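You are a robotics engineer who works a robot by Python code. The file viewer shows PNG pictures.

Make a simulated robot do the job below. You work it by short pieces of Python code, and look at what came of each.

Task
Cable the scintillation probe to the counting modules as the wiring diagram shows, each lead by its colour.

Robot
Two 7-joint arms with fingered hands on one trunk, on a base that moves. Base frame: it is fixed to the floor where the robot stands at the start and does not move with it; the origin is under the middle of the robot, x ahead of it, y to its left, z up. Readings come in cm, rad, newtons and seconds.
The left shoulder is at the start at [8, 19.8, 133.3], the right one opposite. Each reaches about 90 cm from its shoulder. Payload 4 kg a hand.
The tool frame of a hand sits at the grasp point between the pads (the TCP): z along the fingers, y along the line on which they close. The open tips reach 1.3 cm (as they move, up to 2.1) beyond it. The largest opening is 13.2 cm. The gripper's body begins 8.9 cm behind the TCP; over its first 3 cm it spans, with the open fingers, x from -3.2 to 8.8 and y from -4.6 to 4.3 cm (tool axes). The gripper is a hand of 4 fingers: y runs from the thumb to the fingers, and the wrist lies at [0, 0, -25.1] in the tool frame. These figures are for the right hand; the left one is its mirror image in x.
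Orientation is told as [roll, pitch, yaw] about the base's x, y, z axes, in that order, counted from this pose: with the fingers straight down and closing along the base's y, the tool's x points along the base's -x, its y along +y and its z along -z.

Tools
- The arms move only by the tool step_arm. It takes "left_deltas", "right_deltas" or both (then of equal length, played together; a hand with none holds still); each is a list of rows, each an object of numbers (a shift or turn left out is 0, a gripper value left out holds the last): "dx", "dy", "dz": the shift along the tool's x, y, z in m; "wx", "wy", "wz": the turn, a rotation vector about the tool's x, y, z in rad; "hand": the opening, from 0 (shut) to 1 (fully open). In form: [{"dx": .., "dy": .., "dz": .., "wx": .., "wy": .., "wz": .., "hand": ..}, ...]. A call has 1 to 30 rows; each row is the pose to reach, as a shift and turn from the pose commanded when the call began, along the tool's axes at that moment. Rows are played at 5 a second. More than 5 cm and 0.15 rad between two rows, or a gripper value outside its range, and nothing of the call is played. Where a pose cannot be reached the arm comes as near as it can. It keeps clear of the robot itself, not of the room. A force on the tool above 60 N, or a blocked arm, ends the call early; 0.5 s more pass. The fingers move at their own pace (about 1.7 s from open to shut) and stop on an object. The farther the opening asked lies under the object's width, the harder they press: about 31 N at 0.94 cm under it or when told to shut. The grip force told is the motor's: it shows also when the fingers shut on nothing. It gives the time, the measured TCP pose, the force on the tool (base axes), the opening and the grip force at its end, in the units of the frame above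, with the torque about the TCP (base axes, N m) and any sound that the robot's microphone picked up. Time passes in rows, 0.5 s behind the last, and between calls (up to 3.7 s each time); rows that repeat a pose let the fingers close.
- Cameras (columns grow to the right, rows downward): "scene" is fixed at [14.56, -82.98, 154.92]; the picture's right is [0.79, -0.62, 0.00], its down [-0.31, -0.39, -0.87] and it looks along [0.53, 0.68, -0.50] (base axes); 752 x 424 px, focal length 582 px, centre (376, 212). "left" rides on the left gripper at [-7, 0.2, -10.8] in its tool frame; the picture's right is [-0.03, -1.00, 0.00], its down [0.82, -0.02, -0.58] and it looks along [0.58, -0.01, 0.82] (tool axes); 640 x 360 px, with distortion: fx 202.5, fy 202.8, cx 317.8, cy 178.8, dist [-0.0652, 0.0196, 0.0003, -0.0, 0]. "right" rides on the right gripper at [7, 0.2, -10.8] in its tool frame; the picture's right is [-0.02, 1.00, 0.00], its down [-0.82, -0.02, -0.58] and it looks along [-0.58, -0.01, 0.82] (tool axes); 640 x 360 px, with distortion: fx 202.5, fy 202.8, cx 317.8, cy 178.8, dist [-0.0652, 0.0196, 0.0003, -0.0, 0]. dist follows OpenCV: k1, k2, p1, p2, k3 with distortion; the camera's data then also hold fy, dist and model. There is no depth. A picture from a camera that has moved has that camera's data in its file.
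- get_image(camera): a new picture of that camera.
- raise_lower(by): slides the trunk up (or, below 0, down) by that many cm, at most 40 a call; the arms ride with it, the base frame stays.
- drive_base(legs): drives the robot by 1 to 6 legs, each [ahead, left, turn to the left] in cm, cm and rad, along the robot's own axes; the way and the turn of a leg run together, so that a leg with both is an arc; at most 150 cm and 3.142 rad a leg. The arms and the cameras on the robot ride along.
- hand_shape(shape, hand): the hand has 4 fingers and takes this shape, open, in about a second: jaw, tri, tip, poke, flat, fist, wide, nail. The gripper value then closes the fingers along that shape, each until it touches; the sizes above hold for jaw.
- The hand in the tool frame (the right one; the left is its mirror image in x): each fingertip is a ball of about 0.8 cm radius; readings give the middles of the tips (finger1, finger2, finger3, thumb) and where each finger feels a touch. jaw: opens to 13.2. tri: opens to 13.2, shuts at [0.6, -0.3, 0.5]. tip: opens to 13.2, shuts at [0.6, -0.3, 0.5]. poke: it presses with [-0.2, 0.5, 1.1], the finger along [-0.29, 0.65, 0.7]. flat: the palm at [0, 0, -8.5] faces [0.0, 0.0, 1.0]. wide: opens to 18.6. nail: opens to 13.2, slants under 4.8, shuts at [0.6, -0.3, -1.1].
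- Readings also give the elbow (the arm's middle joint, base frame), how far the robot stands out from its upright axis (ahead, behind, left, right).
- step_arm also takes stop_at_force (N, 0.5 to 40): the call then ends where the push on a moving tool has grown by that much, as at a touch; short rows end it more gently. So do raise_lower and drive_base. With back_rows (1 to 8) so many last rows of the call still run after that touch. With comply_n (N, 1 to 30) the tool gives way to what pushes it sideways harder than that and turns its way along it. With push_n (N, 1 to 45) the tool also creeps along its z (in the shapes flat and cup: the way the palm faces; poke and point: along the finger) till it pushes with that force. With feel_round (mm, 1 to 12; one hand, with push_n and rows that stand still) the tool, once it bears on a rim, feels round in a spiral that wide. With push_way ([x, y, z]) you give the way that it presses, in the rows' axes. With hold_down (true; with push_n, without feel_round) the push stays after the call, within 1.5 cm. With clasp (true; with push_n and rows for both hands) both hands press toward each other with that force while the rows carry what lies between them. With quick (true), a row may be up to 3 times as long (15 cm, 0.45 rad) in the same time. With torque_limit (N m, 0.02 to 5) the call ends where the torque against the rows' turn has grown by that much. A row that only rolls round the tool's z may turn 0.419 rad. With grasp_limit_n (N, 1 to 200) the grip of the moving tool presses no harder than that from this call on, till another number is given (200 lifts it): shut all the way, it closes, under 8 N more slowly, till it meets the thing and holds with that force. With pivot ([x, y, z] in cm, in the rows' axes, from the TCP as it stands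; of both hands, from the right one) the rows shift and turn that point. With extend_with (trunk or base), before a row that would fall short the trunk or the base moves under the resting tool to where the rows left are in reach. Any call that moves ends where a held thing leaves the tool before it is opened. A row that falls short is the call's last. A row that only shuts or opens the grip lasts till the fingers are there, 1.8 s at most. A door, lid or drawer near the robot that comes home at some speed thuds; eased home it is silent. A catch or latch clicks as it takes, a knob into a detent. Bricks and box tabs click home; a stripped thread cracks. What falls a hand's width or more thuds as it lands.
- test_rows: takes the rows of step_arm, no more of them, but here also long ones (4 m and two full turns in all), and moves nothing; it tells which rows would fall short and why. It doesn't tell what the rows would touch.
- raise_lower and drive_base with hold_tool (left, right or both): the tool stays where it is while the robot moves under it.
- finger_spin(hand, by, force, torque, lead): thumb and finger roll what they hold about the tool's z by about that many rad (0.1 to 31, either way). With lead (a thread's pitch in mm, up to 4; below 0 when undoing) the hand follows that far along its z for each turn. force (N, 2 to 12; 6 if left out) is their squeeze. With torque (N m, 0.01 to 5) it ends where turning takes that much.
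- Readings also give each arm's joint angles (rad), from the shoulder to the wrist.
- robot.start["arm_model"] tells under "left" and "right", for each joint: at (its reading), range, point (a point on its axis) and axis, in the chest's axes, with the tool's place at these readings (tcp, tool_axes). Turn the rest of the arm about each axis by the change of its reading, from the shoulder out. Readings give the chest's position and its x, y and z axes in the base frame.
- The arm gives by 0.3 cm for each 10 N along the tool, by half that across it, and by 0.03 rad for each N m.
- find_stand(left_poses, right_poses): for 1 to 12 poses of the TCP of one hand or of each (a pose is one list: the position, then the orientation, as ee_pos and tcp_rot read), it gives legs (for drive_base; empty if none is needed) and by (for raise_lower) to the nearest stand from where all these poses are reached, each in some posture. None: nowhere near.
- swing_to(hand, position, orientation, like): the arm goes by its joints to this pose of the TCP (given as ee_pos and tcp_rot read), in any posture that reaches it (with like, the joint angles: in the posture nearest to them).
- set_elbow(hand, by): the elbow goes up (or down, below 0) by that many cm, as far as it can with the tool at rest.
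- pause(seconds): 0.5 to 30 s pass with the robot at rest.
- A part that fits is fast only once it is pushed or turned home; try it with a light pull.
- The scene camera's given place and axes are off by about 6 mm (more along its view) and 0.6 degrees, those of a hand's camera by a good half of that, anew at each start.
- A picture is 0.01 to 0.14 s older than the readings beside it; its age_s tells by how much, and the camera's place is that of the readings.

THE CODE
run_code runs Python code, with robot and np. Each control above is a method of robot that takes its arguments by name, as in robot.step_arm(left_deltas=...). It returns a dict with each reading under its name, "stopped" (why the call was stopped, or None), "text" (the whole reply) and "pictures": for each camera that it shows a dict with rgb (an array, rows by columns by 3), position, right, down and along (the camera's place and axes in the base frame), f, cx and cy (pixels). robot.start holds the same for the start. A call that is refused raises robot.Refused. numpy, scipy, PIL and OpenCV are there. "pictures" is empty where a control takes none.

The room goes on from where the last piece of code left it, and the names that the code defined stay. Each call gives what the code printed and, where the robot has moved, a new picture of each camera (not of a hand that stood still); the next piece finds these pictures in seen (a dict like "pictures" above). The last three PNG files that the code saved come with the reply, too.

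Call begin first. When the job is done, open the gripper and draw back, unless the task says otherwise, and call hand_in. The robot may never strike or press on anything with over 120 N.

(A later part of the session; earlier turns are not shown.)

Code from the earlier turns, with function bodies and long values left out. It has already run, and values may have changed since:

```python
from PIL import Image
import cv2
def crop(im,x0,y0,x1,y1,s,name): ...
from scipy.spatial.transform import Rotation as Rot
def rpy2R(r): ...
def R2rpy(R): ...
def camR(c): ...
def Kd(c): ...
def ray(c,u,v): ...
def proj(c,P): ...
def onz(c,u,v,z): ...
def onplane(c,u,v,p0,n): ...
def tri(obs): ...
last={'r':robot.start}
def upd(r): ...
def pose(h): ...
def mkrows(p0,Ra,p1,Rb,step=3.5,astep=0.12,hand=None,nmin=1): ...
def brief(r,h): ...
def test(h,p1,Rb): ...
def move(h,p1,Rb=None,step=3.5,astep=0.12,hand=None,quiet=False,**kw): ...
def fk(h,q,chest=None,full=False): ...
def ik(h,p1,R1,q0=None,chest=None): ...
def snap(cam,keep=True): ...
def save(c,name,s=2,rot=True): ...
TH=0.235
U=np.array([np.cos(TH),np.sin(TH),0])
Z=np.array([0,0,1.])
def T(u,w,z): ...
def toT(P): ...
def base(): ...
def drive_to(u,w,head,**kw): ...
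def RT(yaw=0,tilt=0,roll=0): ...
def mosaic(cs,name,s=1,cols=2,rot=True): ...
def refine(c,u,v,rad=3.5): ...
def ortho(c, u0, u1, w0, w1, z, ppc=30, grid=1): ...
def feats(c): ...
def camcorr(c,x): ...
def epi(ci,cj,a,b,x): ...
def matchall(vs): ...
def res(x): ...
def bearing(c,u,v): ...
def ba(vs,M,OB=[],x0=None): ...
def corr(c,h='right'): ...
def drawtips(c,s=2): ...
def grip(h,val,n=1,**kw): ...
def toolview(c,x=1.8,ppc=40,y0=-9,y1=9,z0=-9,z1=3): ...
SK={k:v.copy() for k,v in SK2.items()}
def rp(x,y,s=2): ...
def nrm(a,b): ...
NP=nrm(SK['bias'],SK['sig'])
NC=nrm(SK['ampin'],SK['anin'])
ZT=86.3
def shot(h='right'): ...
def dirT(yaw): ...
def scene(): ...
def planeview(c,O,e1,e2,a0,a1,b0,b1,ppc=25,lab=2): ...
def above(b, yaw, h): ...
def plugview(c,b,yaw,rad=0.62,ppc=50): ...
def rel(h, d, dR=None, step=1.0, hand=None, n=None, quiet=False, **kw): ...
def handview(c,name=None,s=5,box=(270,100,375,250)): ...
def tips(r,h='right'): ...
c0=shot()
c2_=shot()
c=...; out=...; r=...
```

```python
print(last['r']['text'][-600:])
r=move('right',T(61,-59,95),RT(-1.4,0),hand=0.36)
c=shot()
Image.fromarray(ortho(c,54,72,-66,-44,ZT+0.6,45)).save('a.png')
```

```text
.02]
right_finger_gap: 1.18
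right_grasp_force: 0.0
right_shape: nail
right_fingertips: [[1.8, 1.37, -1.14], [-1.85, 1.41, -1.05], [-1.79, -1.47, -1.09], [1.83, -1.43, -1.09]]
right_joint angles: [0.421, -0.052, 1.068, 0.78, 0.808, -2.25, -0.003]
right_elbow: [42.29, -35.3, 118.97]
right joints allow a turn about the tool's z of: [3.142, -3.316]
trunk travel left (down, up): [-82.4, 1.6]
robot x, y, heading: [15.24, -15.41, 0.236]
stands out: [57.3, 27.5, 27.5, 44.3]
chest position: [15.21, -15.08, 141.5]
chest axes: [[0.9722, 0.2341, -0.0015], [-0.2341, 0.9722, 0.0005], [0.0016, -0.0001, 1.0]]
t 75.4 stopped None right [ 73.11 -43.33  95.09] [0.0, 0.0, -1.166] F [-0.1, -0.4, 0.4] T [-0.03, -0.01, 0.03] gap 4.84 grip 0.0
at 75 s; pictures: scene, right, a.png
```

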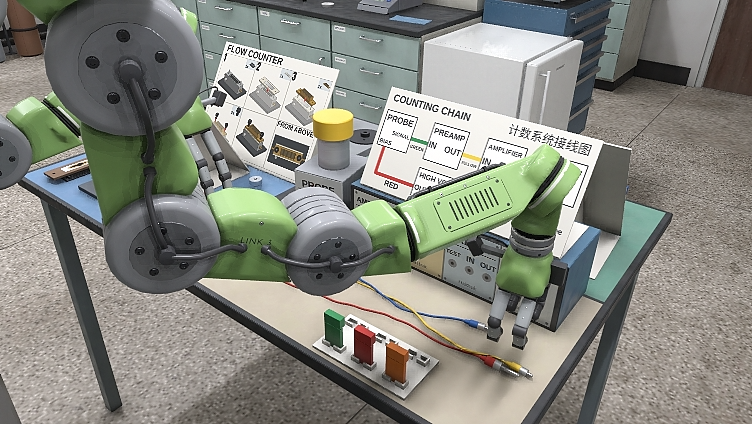

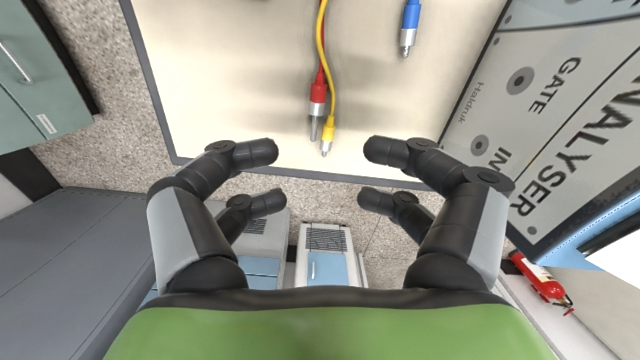

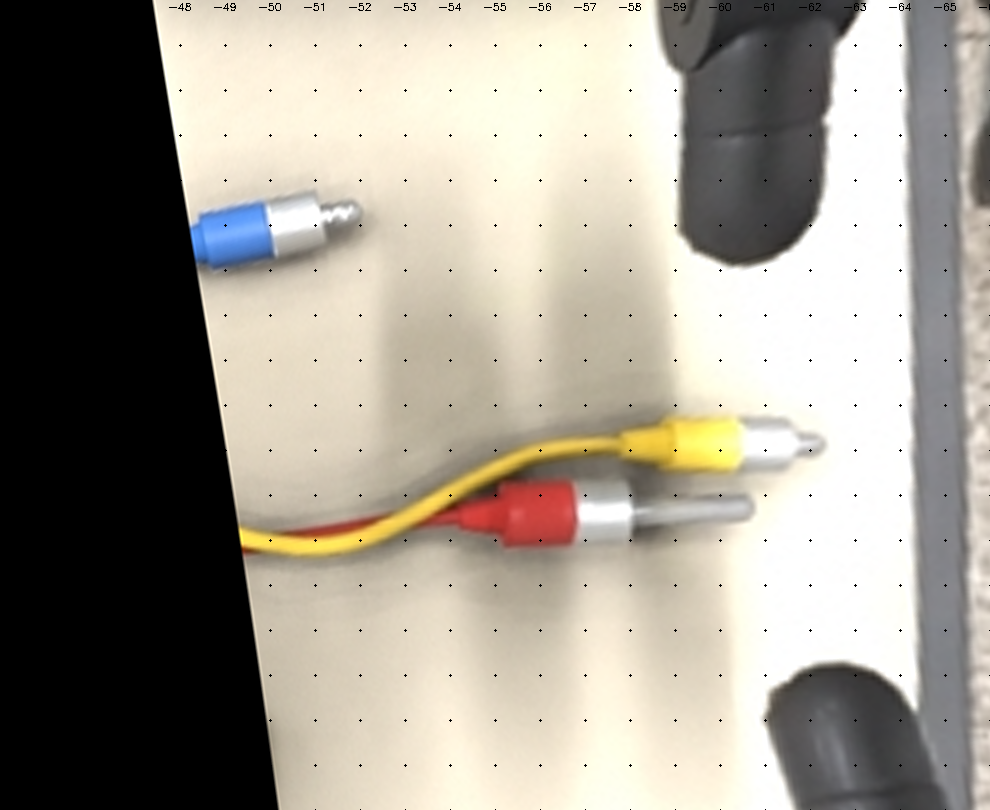

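```python
def above(b,yaw,h): return T(b[0],b[1],ZT+0.1+h)-1.8*dirT(yaw)
b=(66.72,-49.15);yaw=-1.41
r=grip('right',0.17,2)
r=move('right',above(b,yaw,8),RT(yaw,0))
r=move('right',above(b,yaw,3),RT(yaw,0))
c=shot()
Image.fromarray(plugview(c,b,yaw)).save('a.png')
print(toT(c['tcp']),toT(c['tcp_read']),toT(above(b,yaw,3)))
```

```text
t 78.4 stopped None right [ 75.79 -30.47  94.53] [-0.003, -0.005, -1.173] F [0.0, -0.5, 0.6] T [-0.06, -0.01, -0.02] gap 2.13 grip 0.1
t 79.3 stopped None right [ 75.52 -30.63  89.24] [-0.001, 0.001, -1.174] F [-0.4, -0.1, 0.5] T [-0.05, -0.01, -0.01] gap 2.14 grip 0.0
[ 66.35 -47.17  89.31] [ 66.31 -47.37  89.24] [ 66.43 -47.37  89.4 ]
at 79 s; pictures: scene, right, a.png
```

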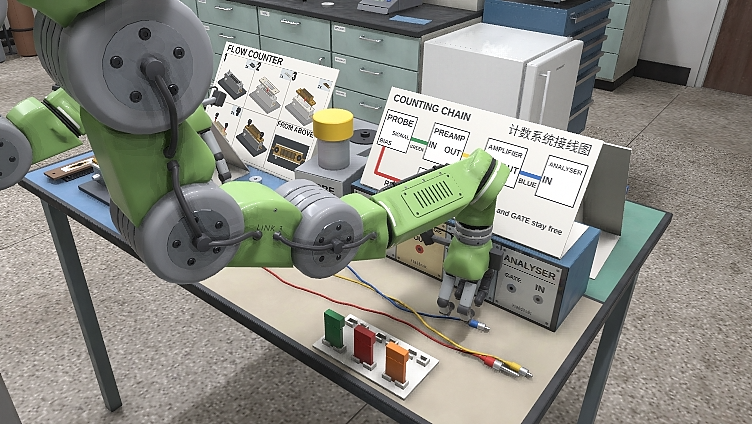

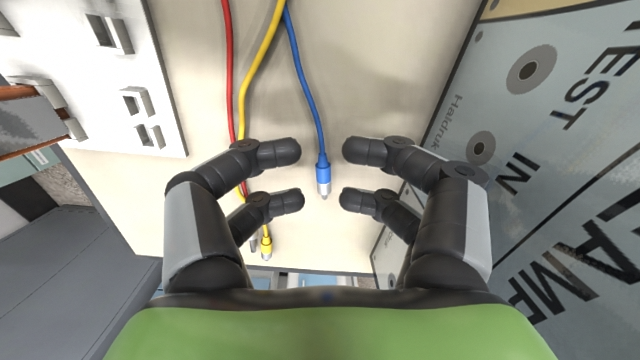

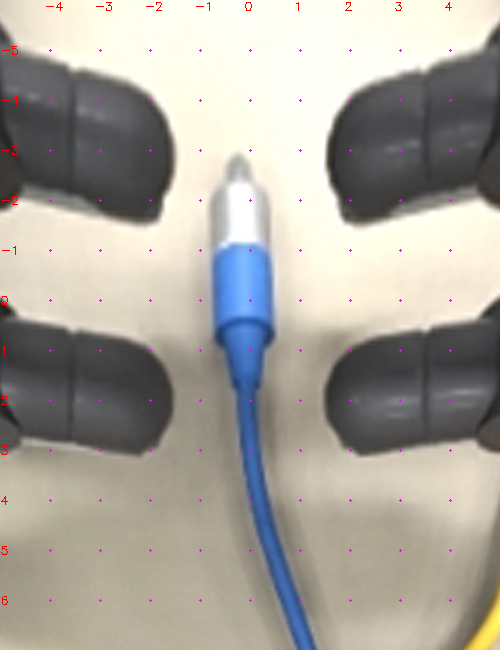

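```python
def Rz(a): return Rot.from_rotvec([0,0,a]).as_matrix()
def descend(c,b,yaw,right=0,back=0,dyaw=0,h='right'):
    pin=T(b[0],b[1],0)+right*dirT(yaw-np.pi/2)-back*dirT(yaw)
    tgt=pin-1.8*dirT(yaw+dyaw); d=tgt-c['tcp']; d[2]=ZT+0.1+0.7-c['tcp'][2]
    r=rel(h,d,Rz(dyaw),step=1.0,quiet=True)
    r=rel(h,[0,0,-1.4],step=0.2,stop_at_force=2.5); tips(r,h); return r
r=descend(c,b,yaw,-0.14,0.0,0.035)
c0=shot()
r=upd(robot.step_arm(right_deltas=[{'hand':0.0}]*4,grasp_limit_n=5,push_n=3)); brief(r,'right'); tips(r)
c=shot()
Image.fromarray(np.hstack([handview(c0),handview(c)])).save('a.png')
```

```text
t 82.8 stopped stopped in row 8 (right hand): the force on the tool changed by as much as was asked; the commanded pose now lies on the row's line, as far along as the tool got right [ 75.53 -30.82  85.66] [-0.001, 0.001, -1.14] F [0.0, -0.7, -0.5] T [0.0, -0.01, 0.02] gap 2.14 grip 0.0
   table frame [ 66.28 -47.56  85.66] F [-0.16 -0.68 -0.5 ]
gap 2.14 grip 0.0 tips [[1.77, 1.87, -1.05], [-1.8, 1.91, -1.17], [-1.79, -1.86, -1.11], [1.76, -1.96, -1.1]] touch None F [0.0, -0.7, -0.5]
t 84.5 stopped None right [ 75.68 -30.68  85.58] [0.001, 0.003, -1.14] F [0.9, 0.2, 3.2] T [0.04, 0.03, -0.02] gap 0.41 grip 4.6
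   > right_touch: [[1.81, 0.67, -0.37], [-1.89, 0.5, -1.02], [-1.77, -0.65, -1.02], [1.82, -0.82, -0.29]]
gap 0.41 grip 4.6 tips [[1.81, 0.66, -1.05], [-1.81, 1.4, -1.09], [-1.81, -1.21, -1.1], [1.76, -0.82, -1.02]] touch [[1.81, 0.67, -0.37], [-1.89, 0.5, -1.02], [-1.77, -0.65, -1.02], [1.82, -0.82, -0.29]] F [0.9, 0.2, 3.2]
at 85 s; pictures: scene, right, a.png
```

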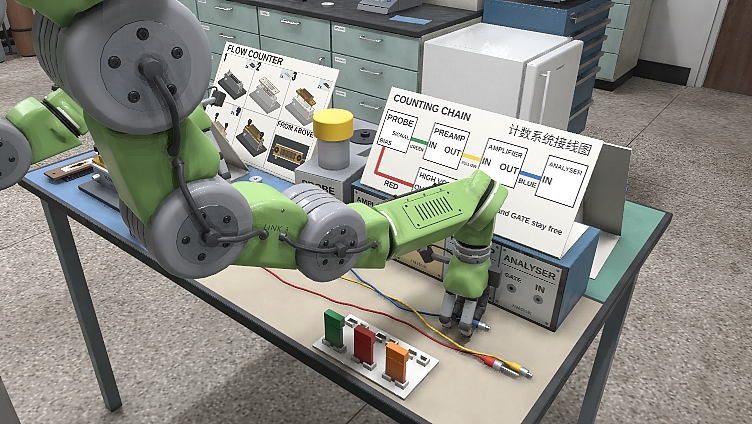

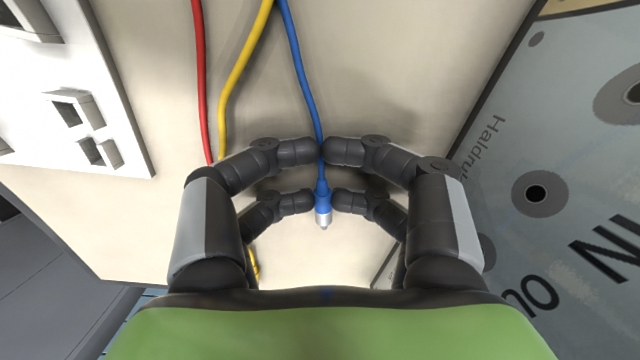

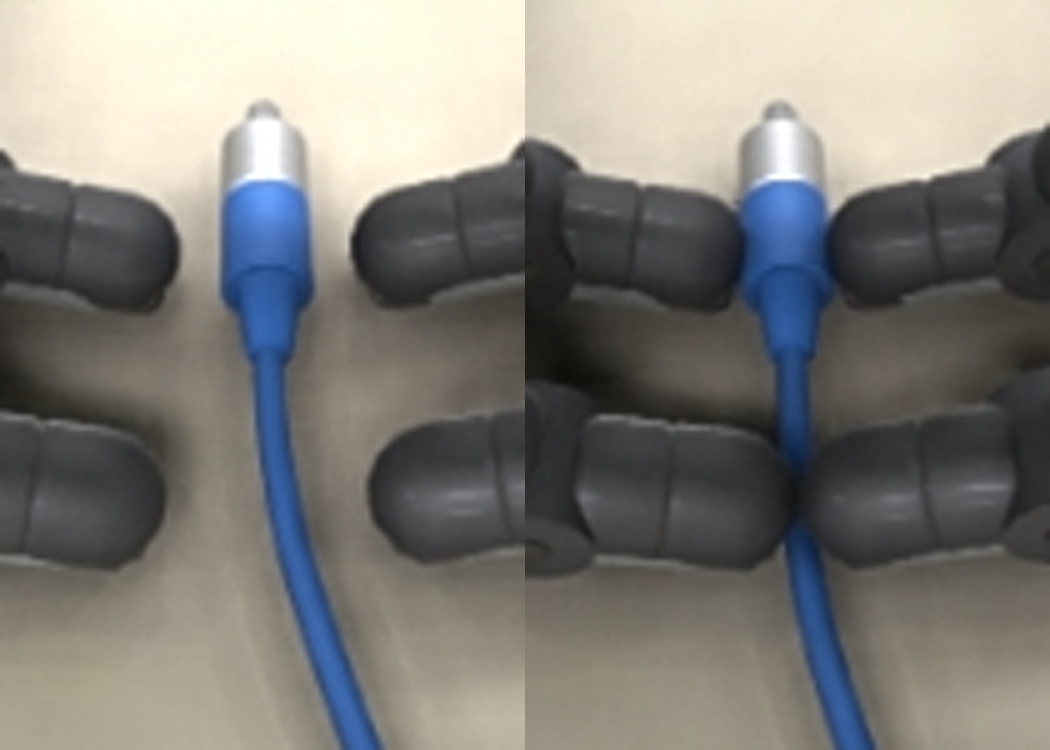

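```python
ZT=86.0
r=rel('right',[0,0,2.4],step=0.8); tips(r)
c1_=shot()
r=grip('right',0.0,3,grasp_limit_n=15); tips(r)
c2_=shot()
Image.fromarray(np.hstack([handview(c),handview(c1_),handview(c2_)])).save('a.png')
```

```text
t 86.8 stopped None right [ 75.8  -30.78  87.99] [0.0, -0.001, -1.14] F [-0.2, -0.4, 0.0] T [0.02, -0.01, 0.02] gap 0.27 grip 5.1
   > right_touch: [-, [-1.92, 0.58, -1.02], [-1.8, -0.54, -0.87], -]
   table frame [ 66.55 -47.58  87.99] F [-0.29 -0.34  0.  ]
gap 0.27 grip 5.1 tips [[1.83, 0.66, -1.07], [-1.84, 1.18, -1.1], [-1.81, -1.21, -1.1], [1.9, -0.8, -1.13]] touch [None, [-1.92, 0.58, -1.02], [-1.8, -0.54, -0.87], None] F [-0.2, -0.4, 0.0]
gap 0.14 grip 15.0 tips [[1.83, 0.55, -1.08], [-1.88, 1.06, -1.24], [-1.72, -1.04, -1.21], [1.92, -0.54, -1.28]] touch [None, [-1.99, 0.64, -1.0], [-1.76, -0.62, -1.0], None] F [0.1, -0.1, -0.5]
at 88 s; pictures: scene, right, a.png
```

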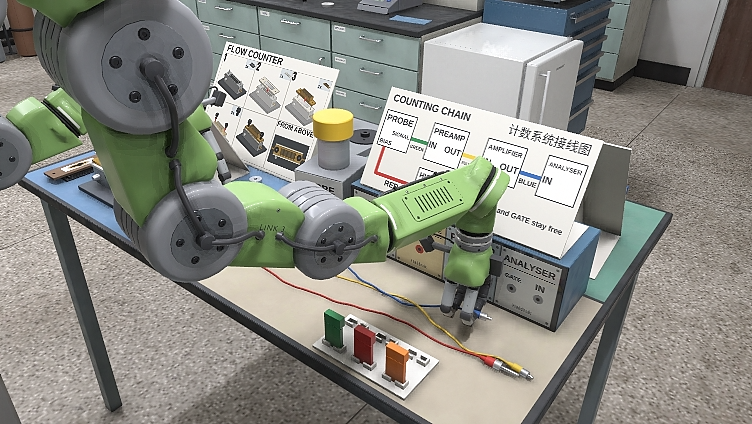

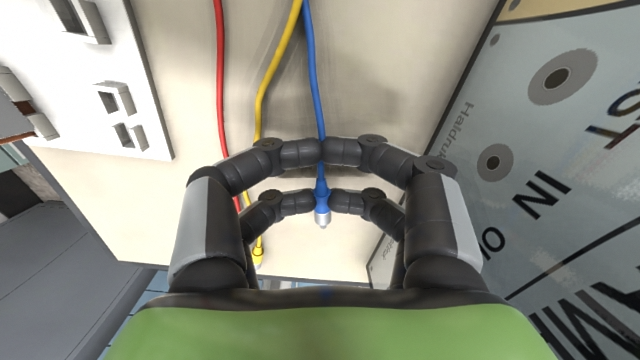

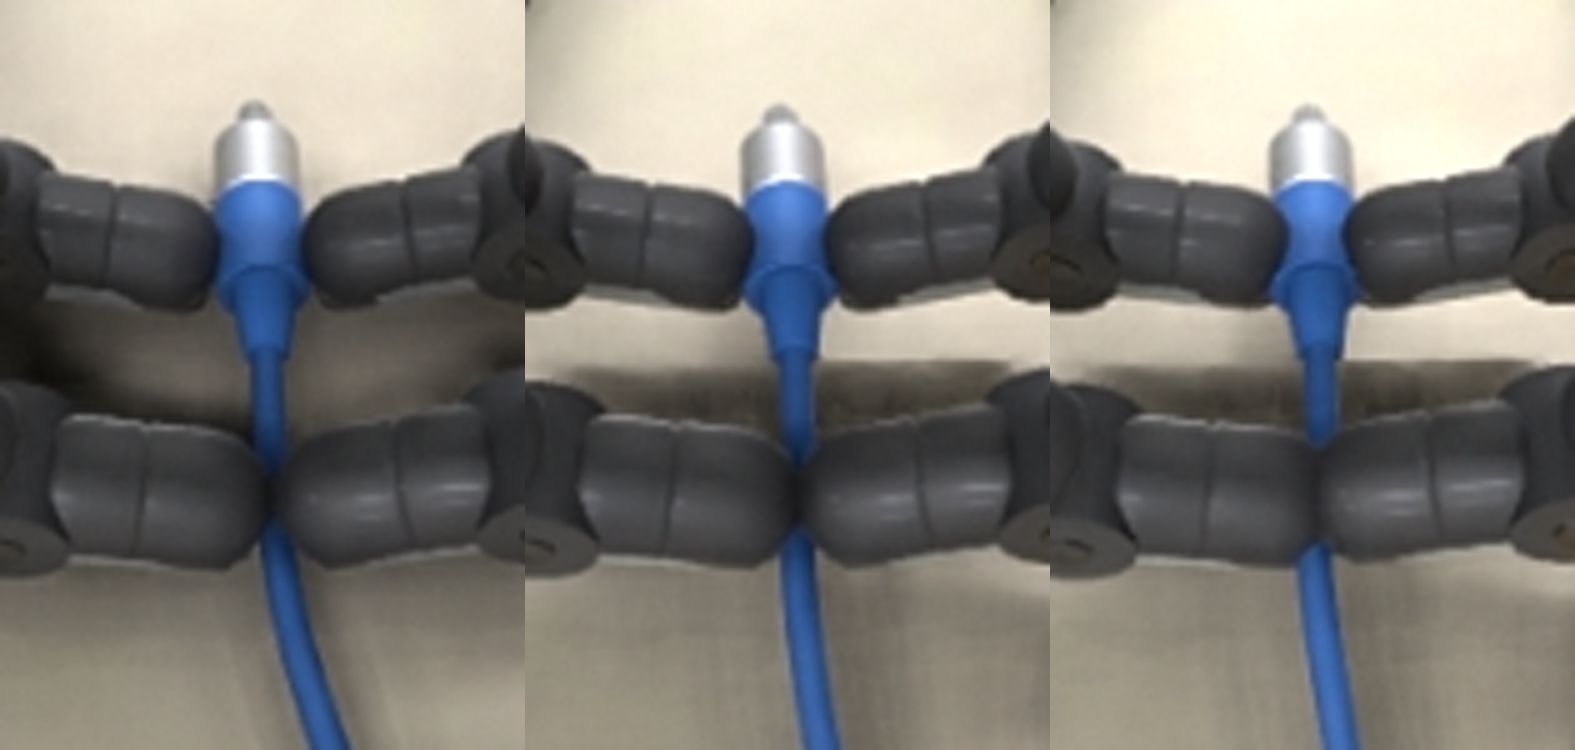

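```python
def hp(x,y,s=5,box=(270,100,375,250)): return box[2]-0.5-(x+.5)/s, box[3]-0.5-(y+.5)/s
def intool(c,px,z):
    o,r=ray(c,*px); o=c['Rt'].T@(o-c['tcp']); r=c['Rt'].T@r; return o+r*(z-o[2])/r[2]
for nm,q,z in [('tip',(1309-1050,117),-1.0),('facetop',(1310-1050,121),-1.57),('bound',(1312-1050,182),-1.57),('rear',(1316-1050,264),-1.57),('relief',(1321-1050,352),-1.0)]:
    print(nm,intool(c2_,hp(*q),z))
YC=np.arctan2(NC[1],NC[0])-TH; YP=np.arctan2(NP[1],NP[0])-TH
def place(pt_tool,P,R): return P-R@np.array(pt_tool)
PIN=np.array([-1.85,0,-1.0])
r=move('right',place(PIN,T(66,-53,91.4),RT(-1.1)),RT(-1.1),step=1.5)
r=move('right',place(PIN,T(66.5,-56.5,91.4),RT(-0.5)),RT(-0.5),step=1.5,astep=0.08)
r=move('right',place(PIN,SK['anin']-5*NC,RT(YC,0.03)),RT(YC,0.03),step=1.5,astep=0.08); tips(r)
c=shot(); handview(c,'a.png',8,(270,150,375,270))
```

```text
tip [-4.56  0.06 -1.  ]
facetop [-3.83  0.04 -1.57]
bound [-2.64  0.02 -1.57]
rear [-1.21 -0.01 -1.57]
relief [-0.27 -0.05 -1.  ]
t 88.9 stopped None right [ 75.3  -34.77  90.56] [0.004, 0.003, -0.869] F [0.5, 0.7, 0.0] T [-0.02, -0.02, 0.01] gap 0.14 grip 15.0
   > right_touch: [-, [-1.96, 0.66, -0.98], [-1.77, -0.65, -0.9], -]
t 91.0 stopped None right [ 75.97 -38.92  90.17] [0.0, -0.006, -0.266] F [-0.2, 0.6, -0.1] T [0.02, 0.0, 0.03] gap 0.14 grip 14.8
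   > right_touch: [-, [-1.88, 0.6, -1.0], [-1.81, -0.61, -1.04], -]
t 92.8 stopped None right [ 78.89 -39.99  90.41] [0.0, -0.024, 0.255] F [-0.7, 0.0, 0.7] T [-0.01, -0.01, -0.03] gap 0.14 grip 15.4
   > right_touch: [-, [-1.92, 0.6, -1.03], [-1.77, -0.57, -0.99], -]
gap 0.14 grip 15.4 tips [[1.77, 0.61, -1.07], [-1.88, 1.06, -1.24], [-1.72, -1.04, -1.21], [1.92, -0.54, -1.28]] touch [None, [-1.92, 0.6, -1.03], [-1.77, -0.57, -0.99], None] F [-0.7, 0.0, 0.7]
at 93 s; pictures: scene, right, a.png
```

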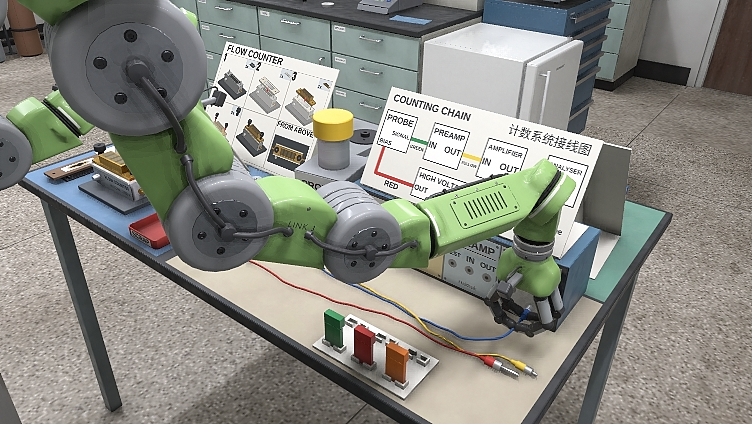

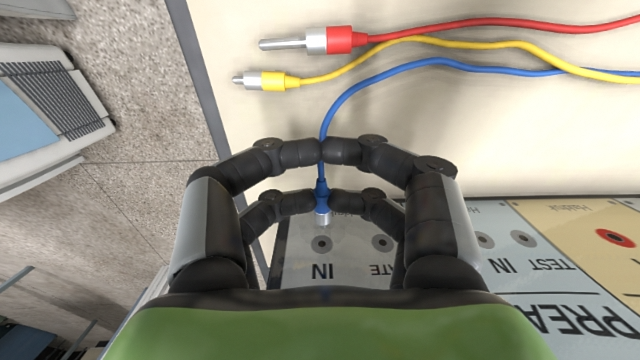

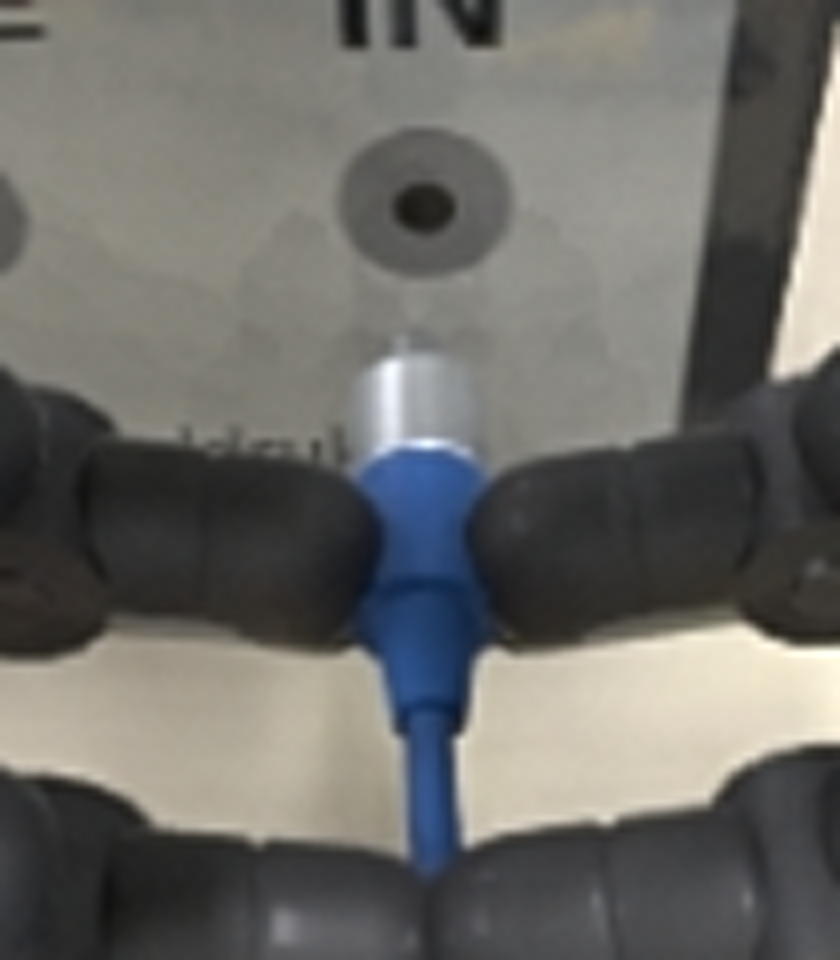

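```python
BX=(270,150,375,270)
for nm,q,z in [('facetop',(414,352),-1.57),('bound',(418,447),-1.57),('rear',(424,578),-1.57),('relief',(430,718),-1.0)]:
    print(nm,intool(c,hp(*q,8,BX),z))
def sock(c,k):
    n=NP if k in('bias','sig') else NC
    u,v=proj(c,SK[k])[0]; u,v=refine(c,u,v,5.5)
    return onplane(c,u,v,SK[k],n),(u,v)
def align(c,k,tip):
    n=NP if k in('bias','sig') else NC
    P,px=sock(c,k); t=c['tcp']+c['Rt']@tip; d=P-t; l=np.cross(Z,n)
    print('socket',toT(P),'vs map',toT(P-SK[k]),'| tip->socket ahead %.2f left %.2f up %.2f'%(d@n,d@l,d[2]),'tcp diff',toT(c['tcp']-c['tcp_read']))
    return d,n
TIP=np.array([-4.75,0.06,-1.0])
d,n=align(c,'anin',TIP)
r=rel('right',d-0.6*n,step=0.7)
c=shot(); d,n=align(c,'anin',TIP); handview(c,'a.png',8,BX)
```

```text
facetop [-3.86  0.06 -1.57]
bound [-2.69  0.04 -1.57]
rear [-1.26  0.   -1.57]
relief [-0.33 -0.02 -1.  ]
socket [ 74.24 -57.07  91.4 ] vs map [-0.    0.   -0.06] | tip->socket ahead 2.07 left -0.08 up -0.09 tcp diff [ 0.04  0.07 -0.04]
t 95.3 stopped None right [ 80.27 -39.64  90.39] [0.0, -0.024, 0.255] F [-0.8, 0.1, -0.8] T [-0.01, -0.01, 0.02] gap 0.14 grip 14.7
   > right_touch: [-, [-1.88, 0.6, -0.98], [-1.79, -0.57, -0.92], -]
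   table frame [ 68.83 -57.24  90.39] F [-0.75  0.28 -0.8 ]
socket [ 74.24 -57.09  91.39] vs map [ 0.   -0.02 -0.07] | tip->socket ahead 0.64 left -0.08 up -0.01 tcp diff [ 0.04  0.07 -0.11]
at 95 s; pictures: scene, right, a.png
```

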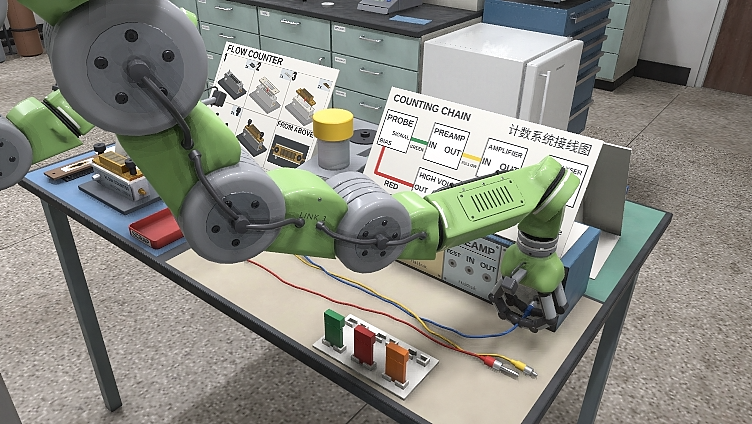

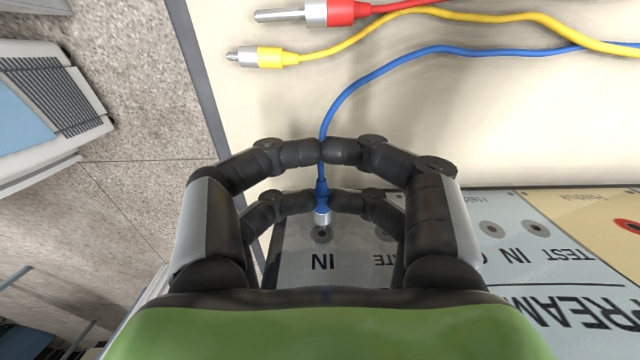

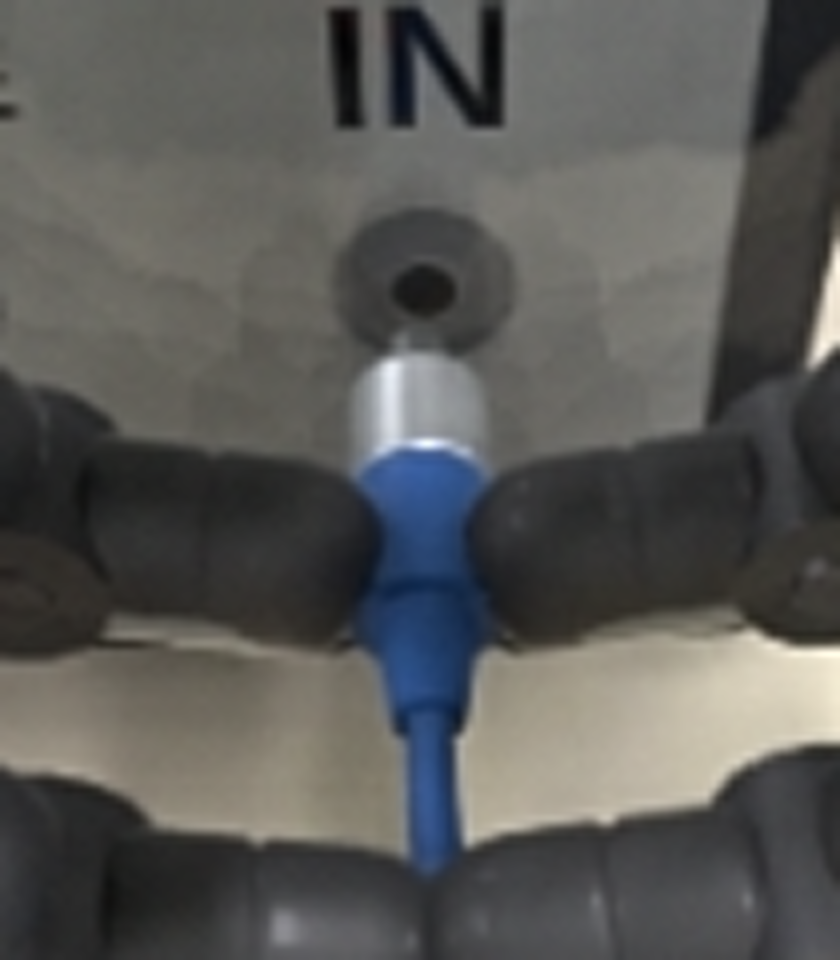

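```python
def lines(r):
    keys=('time','left_','right_','trunk','robot x','stands','chest','left j','right j')
    for l in r['text'].split('\n'):
        if not l.startswith(keys): print('  >>',l)
lat=d-(d@n)*n
r=rel('right',lat+0.3*n,step=0.3,quiet=True)
r=rel('right',1.4*n,step=0.1,stop_at_force=4); lines(r); tips(r)
c=shot(); t=c['tcp']+c['Rt']@TIP; print('tip depth',(t-SK['anin'])@n); handview(c,'a.png',8,BX)
```

```text
t 98.6 stopped stopped in row 7 (right hand): the force on the tool changed by as much as was asked; the commanded pose now lies on the row's line, as far along as the tool got right [ 80.88 -39.63  90.43] [-0.003, -0.025, 0.254] F [-1.4, -0.2, 0.3] T [0.02, -0.05, 0.02] gap 0.11 grip 15.0
   > right_touch: [-, [-1.77, 0.57, -1.05], [-1.74, -0.61, -1.07], -]
   table frame [ 69.43 -57.37  90.43] F [-1.41  0.13  0.3 ]
  >> stopped in row 7 (right hand): the force on the tool changed by as much as was asked; the commanded pose now lies on the row's line, as far along as the tool got
gap 0.11 grip 15.0 tips [[1.81, 0.63, -1.08], [-1.88, 1.06, -1.24], [-1.72, -1.04, -1.21], [1.92, -0.54, -1.28]] touch [None, [-1.77, 0.57, -1.05], [-1.74, -0.61, -1.07], None] F [-1.4, -0.2, 0.3]
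tip depth 0.042643168230637886
at 99 s; pictures: scene, right, a.png
```

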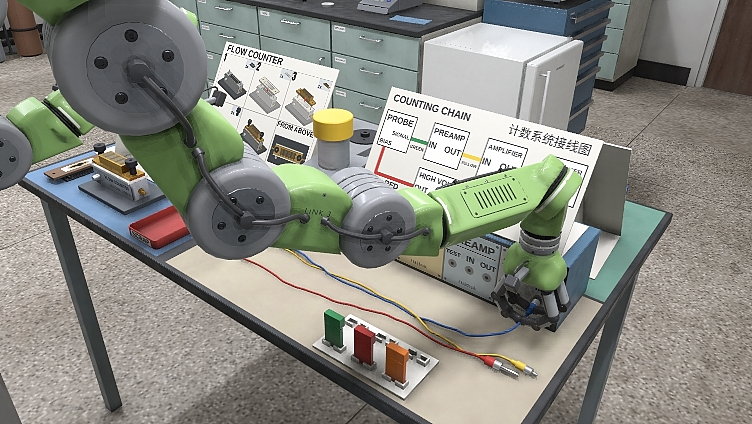

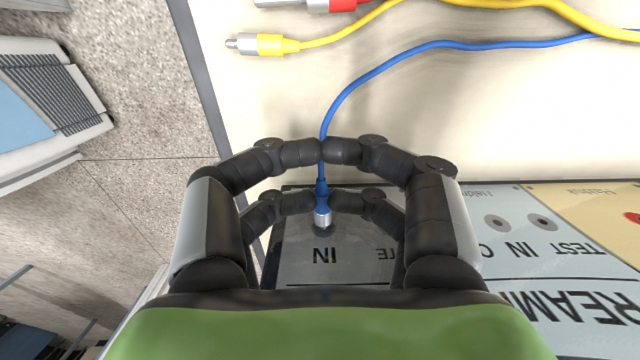

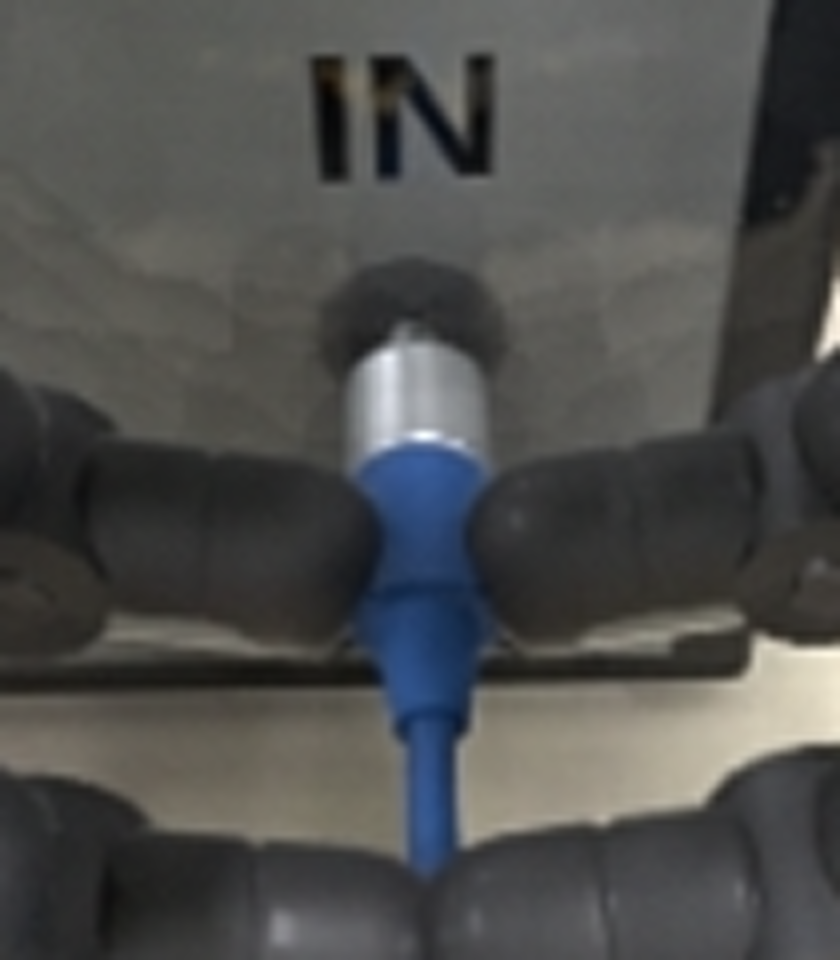

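```python
r=rel('right',0.18*Z,quiet=True)
c0=shot()
r=rel('right',1.3*n,step=0.1,stop_at_force=9); lines(r); tips(r)
c=shot(); t=c['tcp']+c['Rt']@TIP; print('tip depth',(t-SK['anin'])@n)
Image.fromarray(np.hstack([handview(c0,None,7,BX),handview(c,None,7,BX)])).save('a.png')
```

```text
t 101.5 stopped stopped in row 9 (right hand): the force on the tool changed by as much as was asked; the commanded pose now lies on the row's line, as far along as the tool got right [ 81.2  -39.54  90.43] [-0.004, -0.02, 0.257] F [-3.1, -0.1, 0.3] T [0.03, -0.06, -0.03] gap 0.11 grip 14.9
   > right_touch: [-, [-1.81, 0.63, -1.04], [-1.81, -0.56, -1.0], -]
   table frame [ 69.76 -57.36  90.43] F [-3.04  0.62  0.3 ]
  >> stopped in row 9 (right hand): the force on the tool changed by as much as was asked; the commanded pose now lies on the row's line, as far along as the tool got
gap 0.11 grip 14.9 tips [[1.81, 0.63, -1.08], [-1.88, 1.06, -1.24], [-1.72, -1.04, -1.21], [1.92, -0.54, -1.28]] touch [None, [-1.81, 0.63, -1.04], [-1.81, -0.56, -1.0], None] F [-3.1, -0.1, 0.3]
tip depth 0.17673154502597213
at 101 s; pictures: scene, a.png
```

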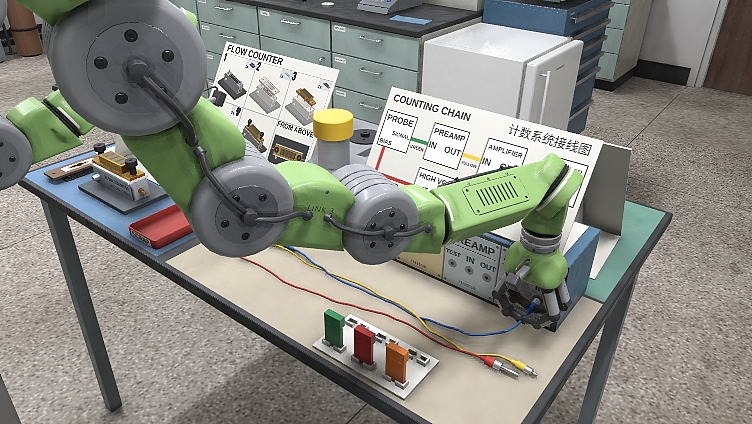

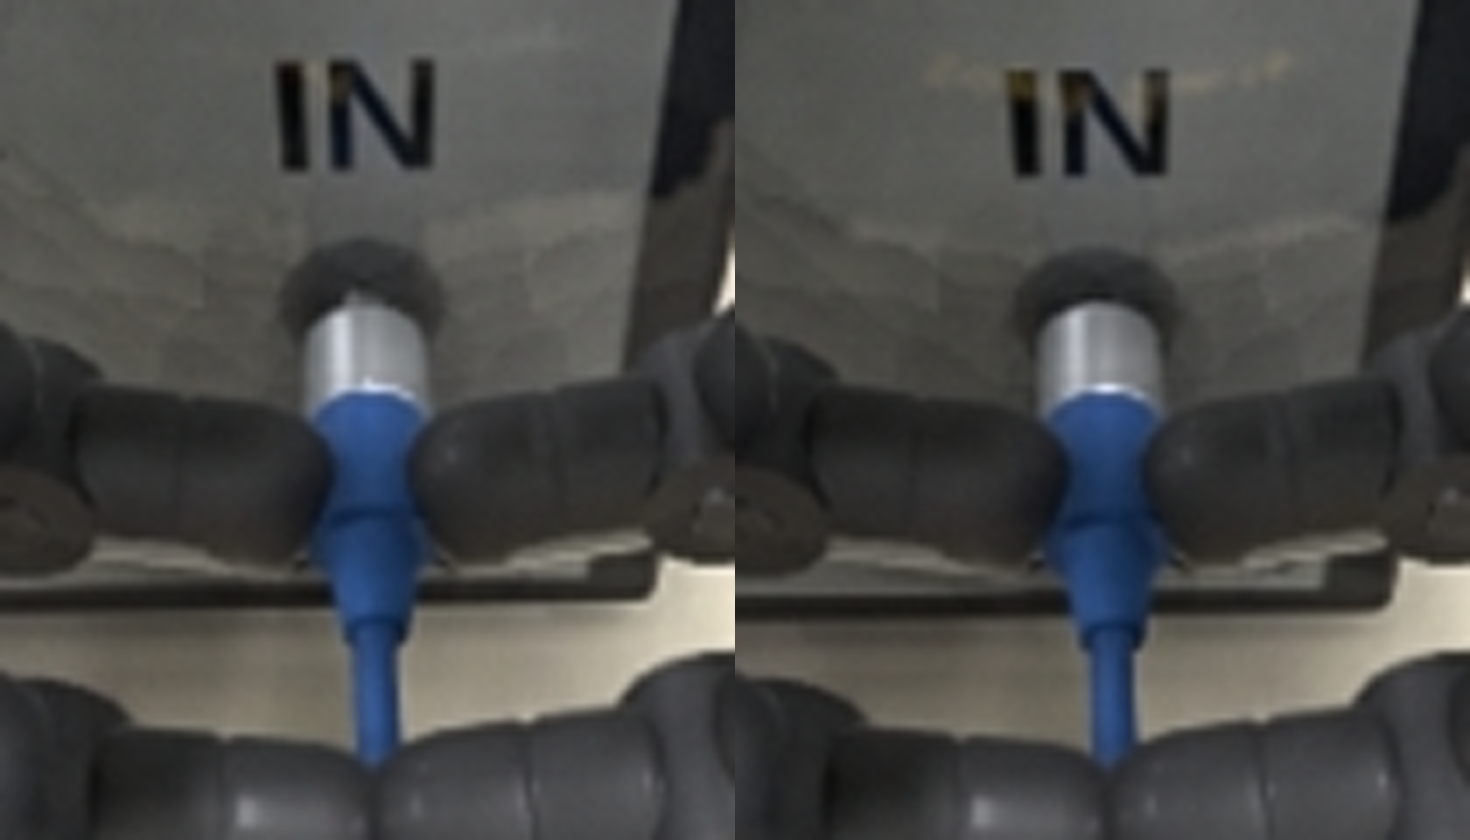

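```python
r=grip('right',0.0,2,grasp_limit_n=25); tips(r)
def way(h,n): return [float(x) for x in pose(h)[1].T@n]
c0=shot()
r=upd(robot.step_arm(right_deltas=[{}]*5,push_n=13,push_way=way('right',n),feel_round=1.5)); brief(r,'right'); lines(r); tips(r)
c=shot(); t=c['tcp']+c['Rt']@TIP; print('tip depth',(t-SK['anin'])@n,toT(t-SK['anin']))
Image.fromarray(np.hstack([handview(c0,None,7,BX),handview(c,None,7,BX)])).save('a.png')
```

```text
gap 0.0 grip 25.0 tips [[1.86, 0.55, -1.08], [-1.88, 1.06, -1.24], [-1.77, -1.0, -1.17], [1.85, -0.46, -1.24]] touch [None, [-1.91, 0.54, -0.89], [-1.8, -0.43, -0.91], None] F [-2.8, -1.4, -1.2]
t 118.8 stopped None right [ 81.29 -39.38  90.56] [0.003, -0.022, 0.256] F [-1.0, -1.4, -1.8] T [0.01, 0.03, -0.11] gap 0.0 grip 25.2
   > right_touch: [-, [-1.8, 0.53, -0.93], [-1.94, -0.51, -0.84], -]
   > the right tool went since the first touch: [-0.05, 0.12, 0.1]
  >> the right tool went since the first touch: [-0.05, 0.12, 0.1]
gap 0.0 grip 25.2 tips [[1.86, 0.55, -1.08], [-1.88, 1.06, -1.24], [-1.77, -1.0, -1.17], [1.85, -0.46, -1.24]] touch [None, [-1.8, 0.53, -0.93], [-1.94, -0.51, -0.84], None] F [-1.0, -1.4, -1.8]
tip depth 0.19008965120868104 [0.19 0.12 0.08]
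at 119 s; pictures: scene, a.png
```

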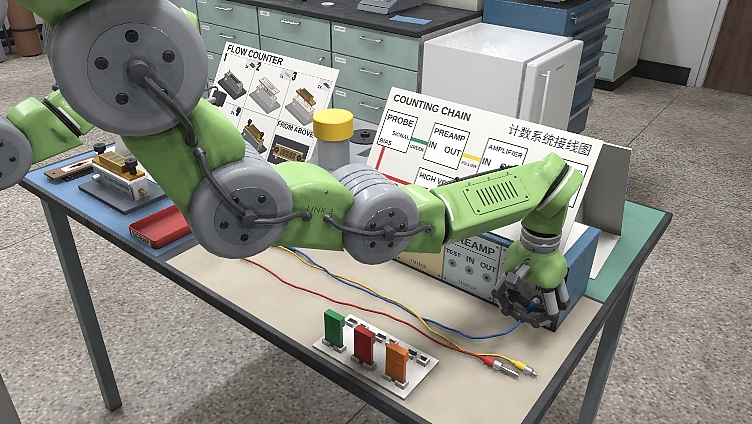

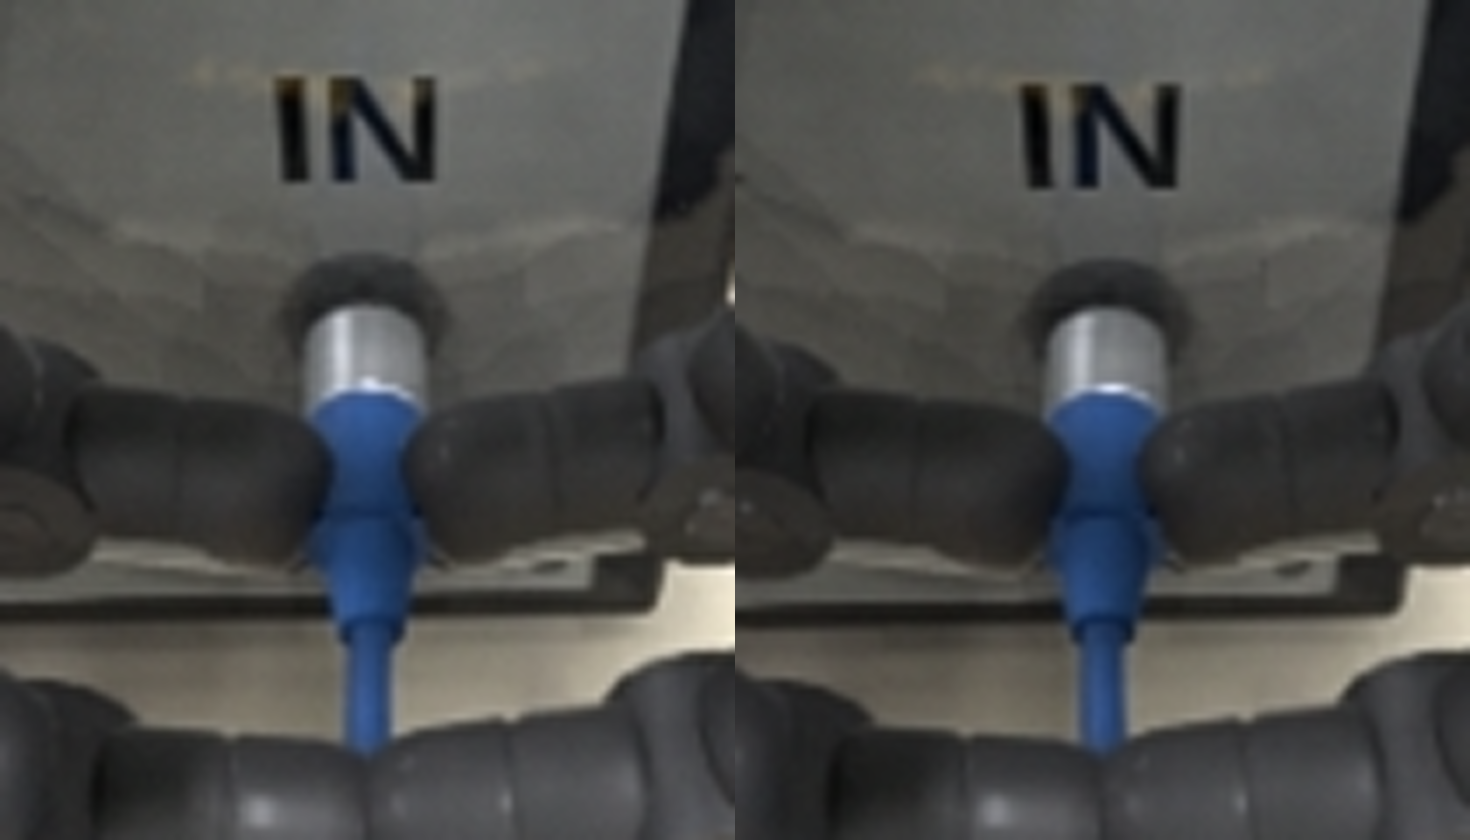

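```python
r=rel('right',-0.1*np.cross(Z,n),quiet=True)
r=upd(robot.step_arm(right_deltas=[{}]*10,push_n=15,push_way=way('right',n))); brief(r,'right'); lines(r); tips(r)
c0=c
c=shot(); t=c['tcp']+c['Rt']@TIP; print('tip depth',(t-SK['anin'])@n,toT(t-SK['anin']))
Image.fromarray(np.hstack([handview(c0,None,7,BX),handview(c,None,7,BX)])).save('a.png')
```

```text
t 121.3 stopped None right [ 81.73 -39.53  90.56] [0.003, -0.019, 0.261] F [-14.8, -3.0, 0.2] T [0.01, -0.15, 0.0] gap 0.0 grip 25.0
   > right_touch: [-, [-1.88, 0.61, -0.92], [-1.86, -0.55, -0.84], -]
   > heard: snap
  >> heard: snap
gap 0.0 grip 25.0 tips [[1.86, 0.55, -1.08], [-1.88, 1.06, -1.24], [-1.77, -1.0, -1.17], [1.85, -0.46, -1.24]] touch [None, [-1.88, 0.61, -0.92], [-1.86, -0.55, -0.84], None] F [-14.8, -3.0, 0.2]
tip depth 0.7804028454752827 [0.78 0.04 0.16]
at 121 s; pictures: scene, right, a.png
```

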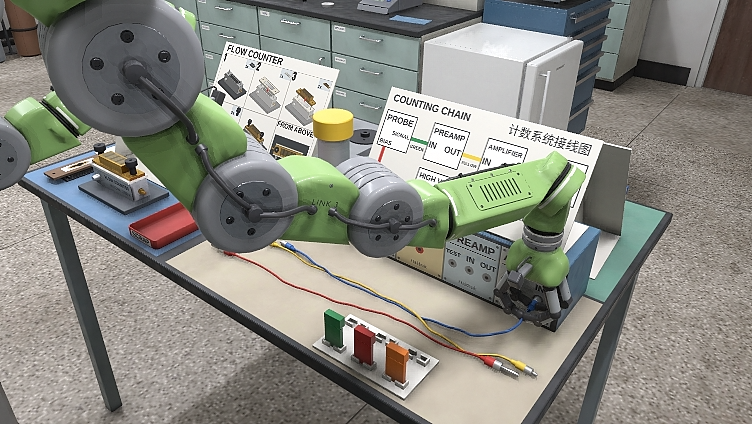

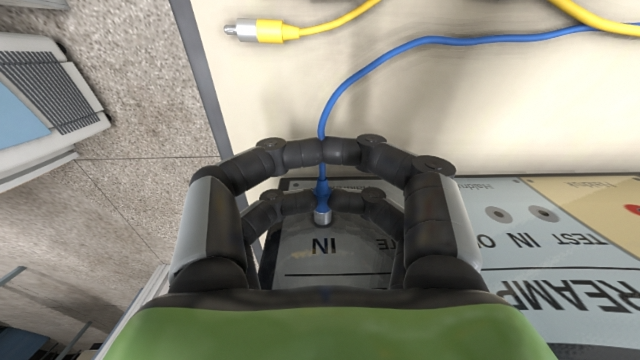

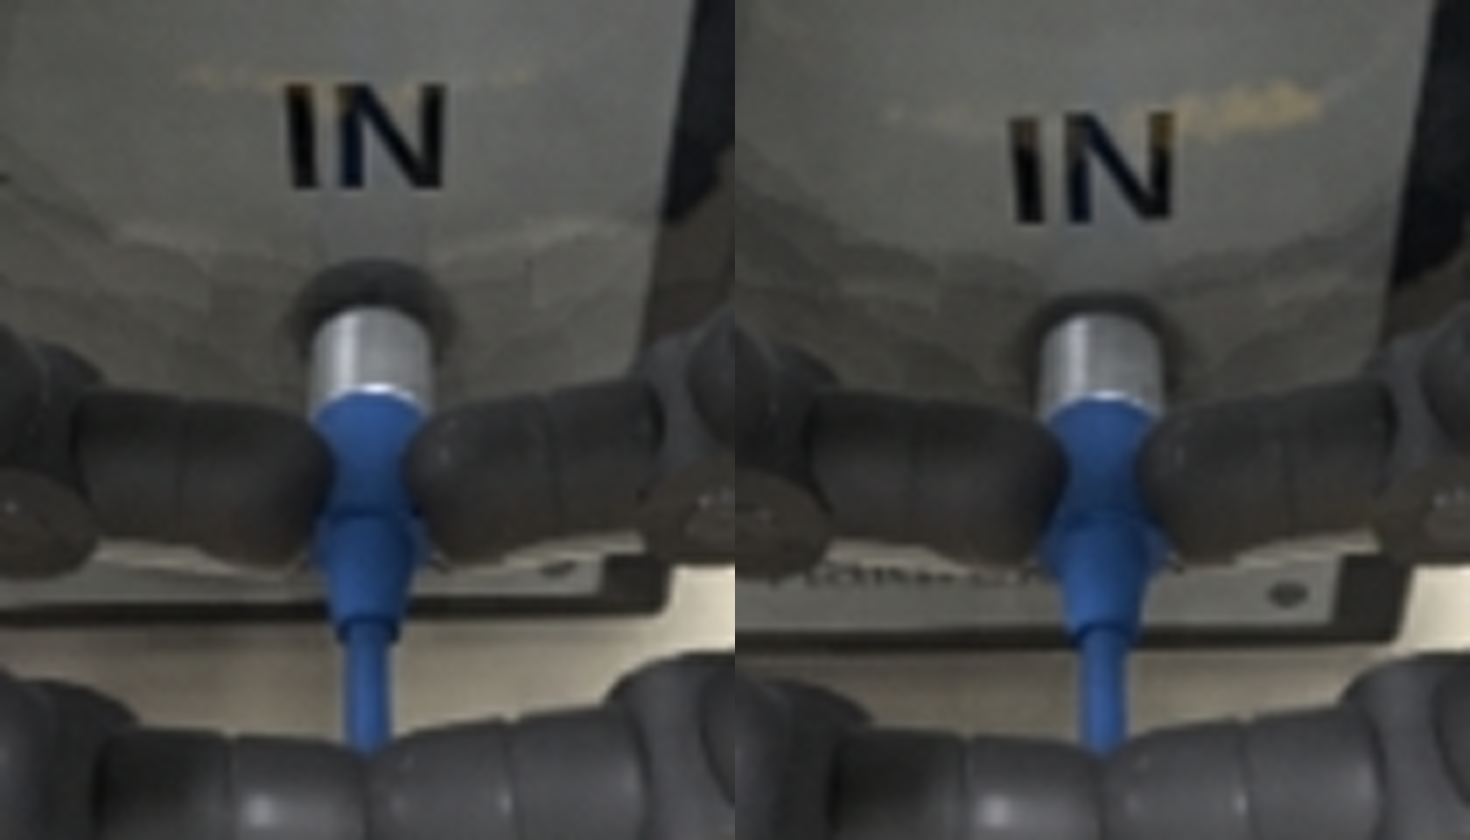

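```python
def force(h='right'):
    r=upd(robot.pause(seconds=0.6)); return np.array(r[h+'_contact_force'])
print('F',force()@n)
for i in range(8):
    r=rel('right',-0.08*n,quiet=True); lines(r); F=force(); c=shot(); t=c['tcp']+c['Rt']@TIP
    print('F along',round(F@n,1),toT(F),'depth',round((t-SK['anin'])@n,2))
    if F@n>2: break
handview(c,'a.png',7,BX);
```

```text
F -15.39397968541904
F along -13.2 [-13.22   0.18   1.1 ] depth 0.85
F along -11.3 [-11.34   1.17  -0.9 ] depth 0.85
F along -9.8 [-9.79 -0.53  0.3 ] depth 0.85
F along -8.6 [-8.59  0.21  0.6 ] depth 0.84
F along -5.7 [-5.67 -0.08 -1.6 ] depth 0.84
F along -4.6 [-4.59  1.   -0.8 ] depth 0.84
F along -2.7 [-2.69 -0.08 -3.2 ] depth 0.82
F along -0.2 [-0.18  0.97 -3.2 ] depth 0.81
at 130 s; pictures: scene, a.png
```

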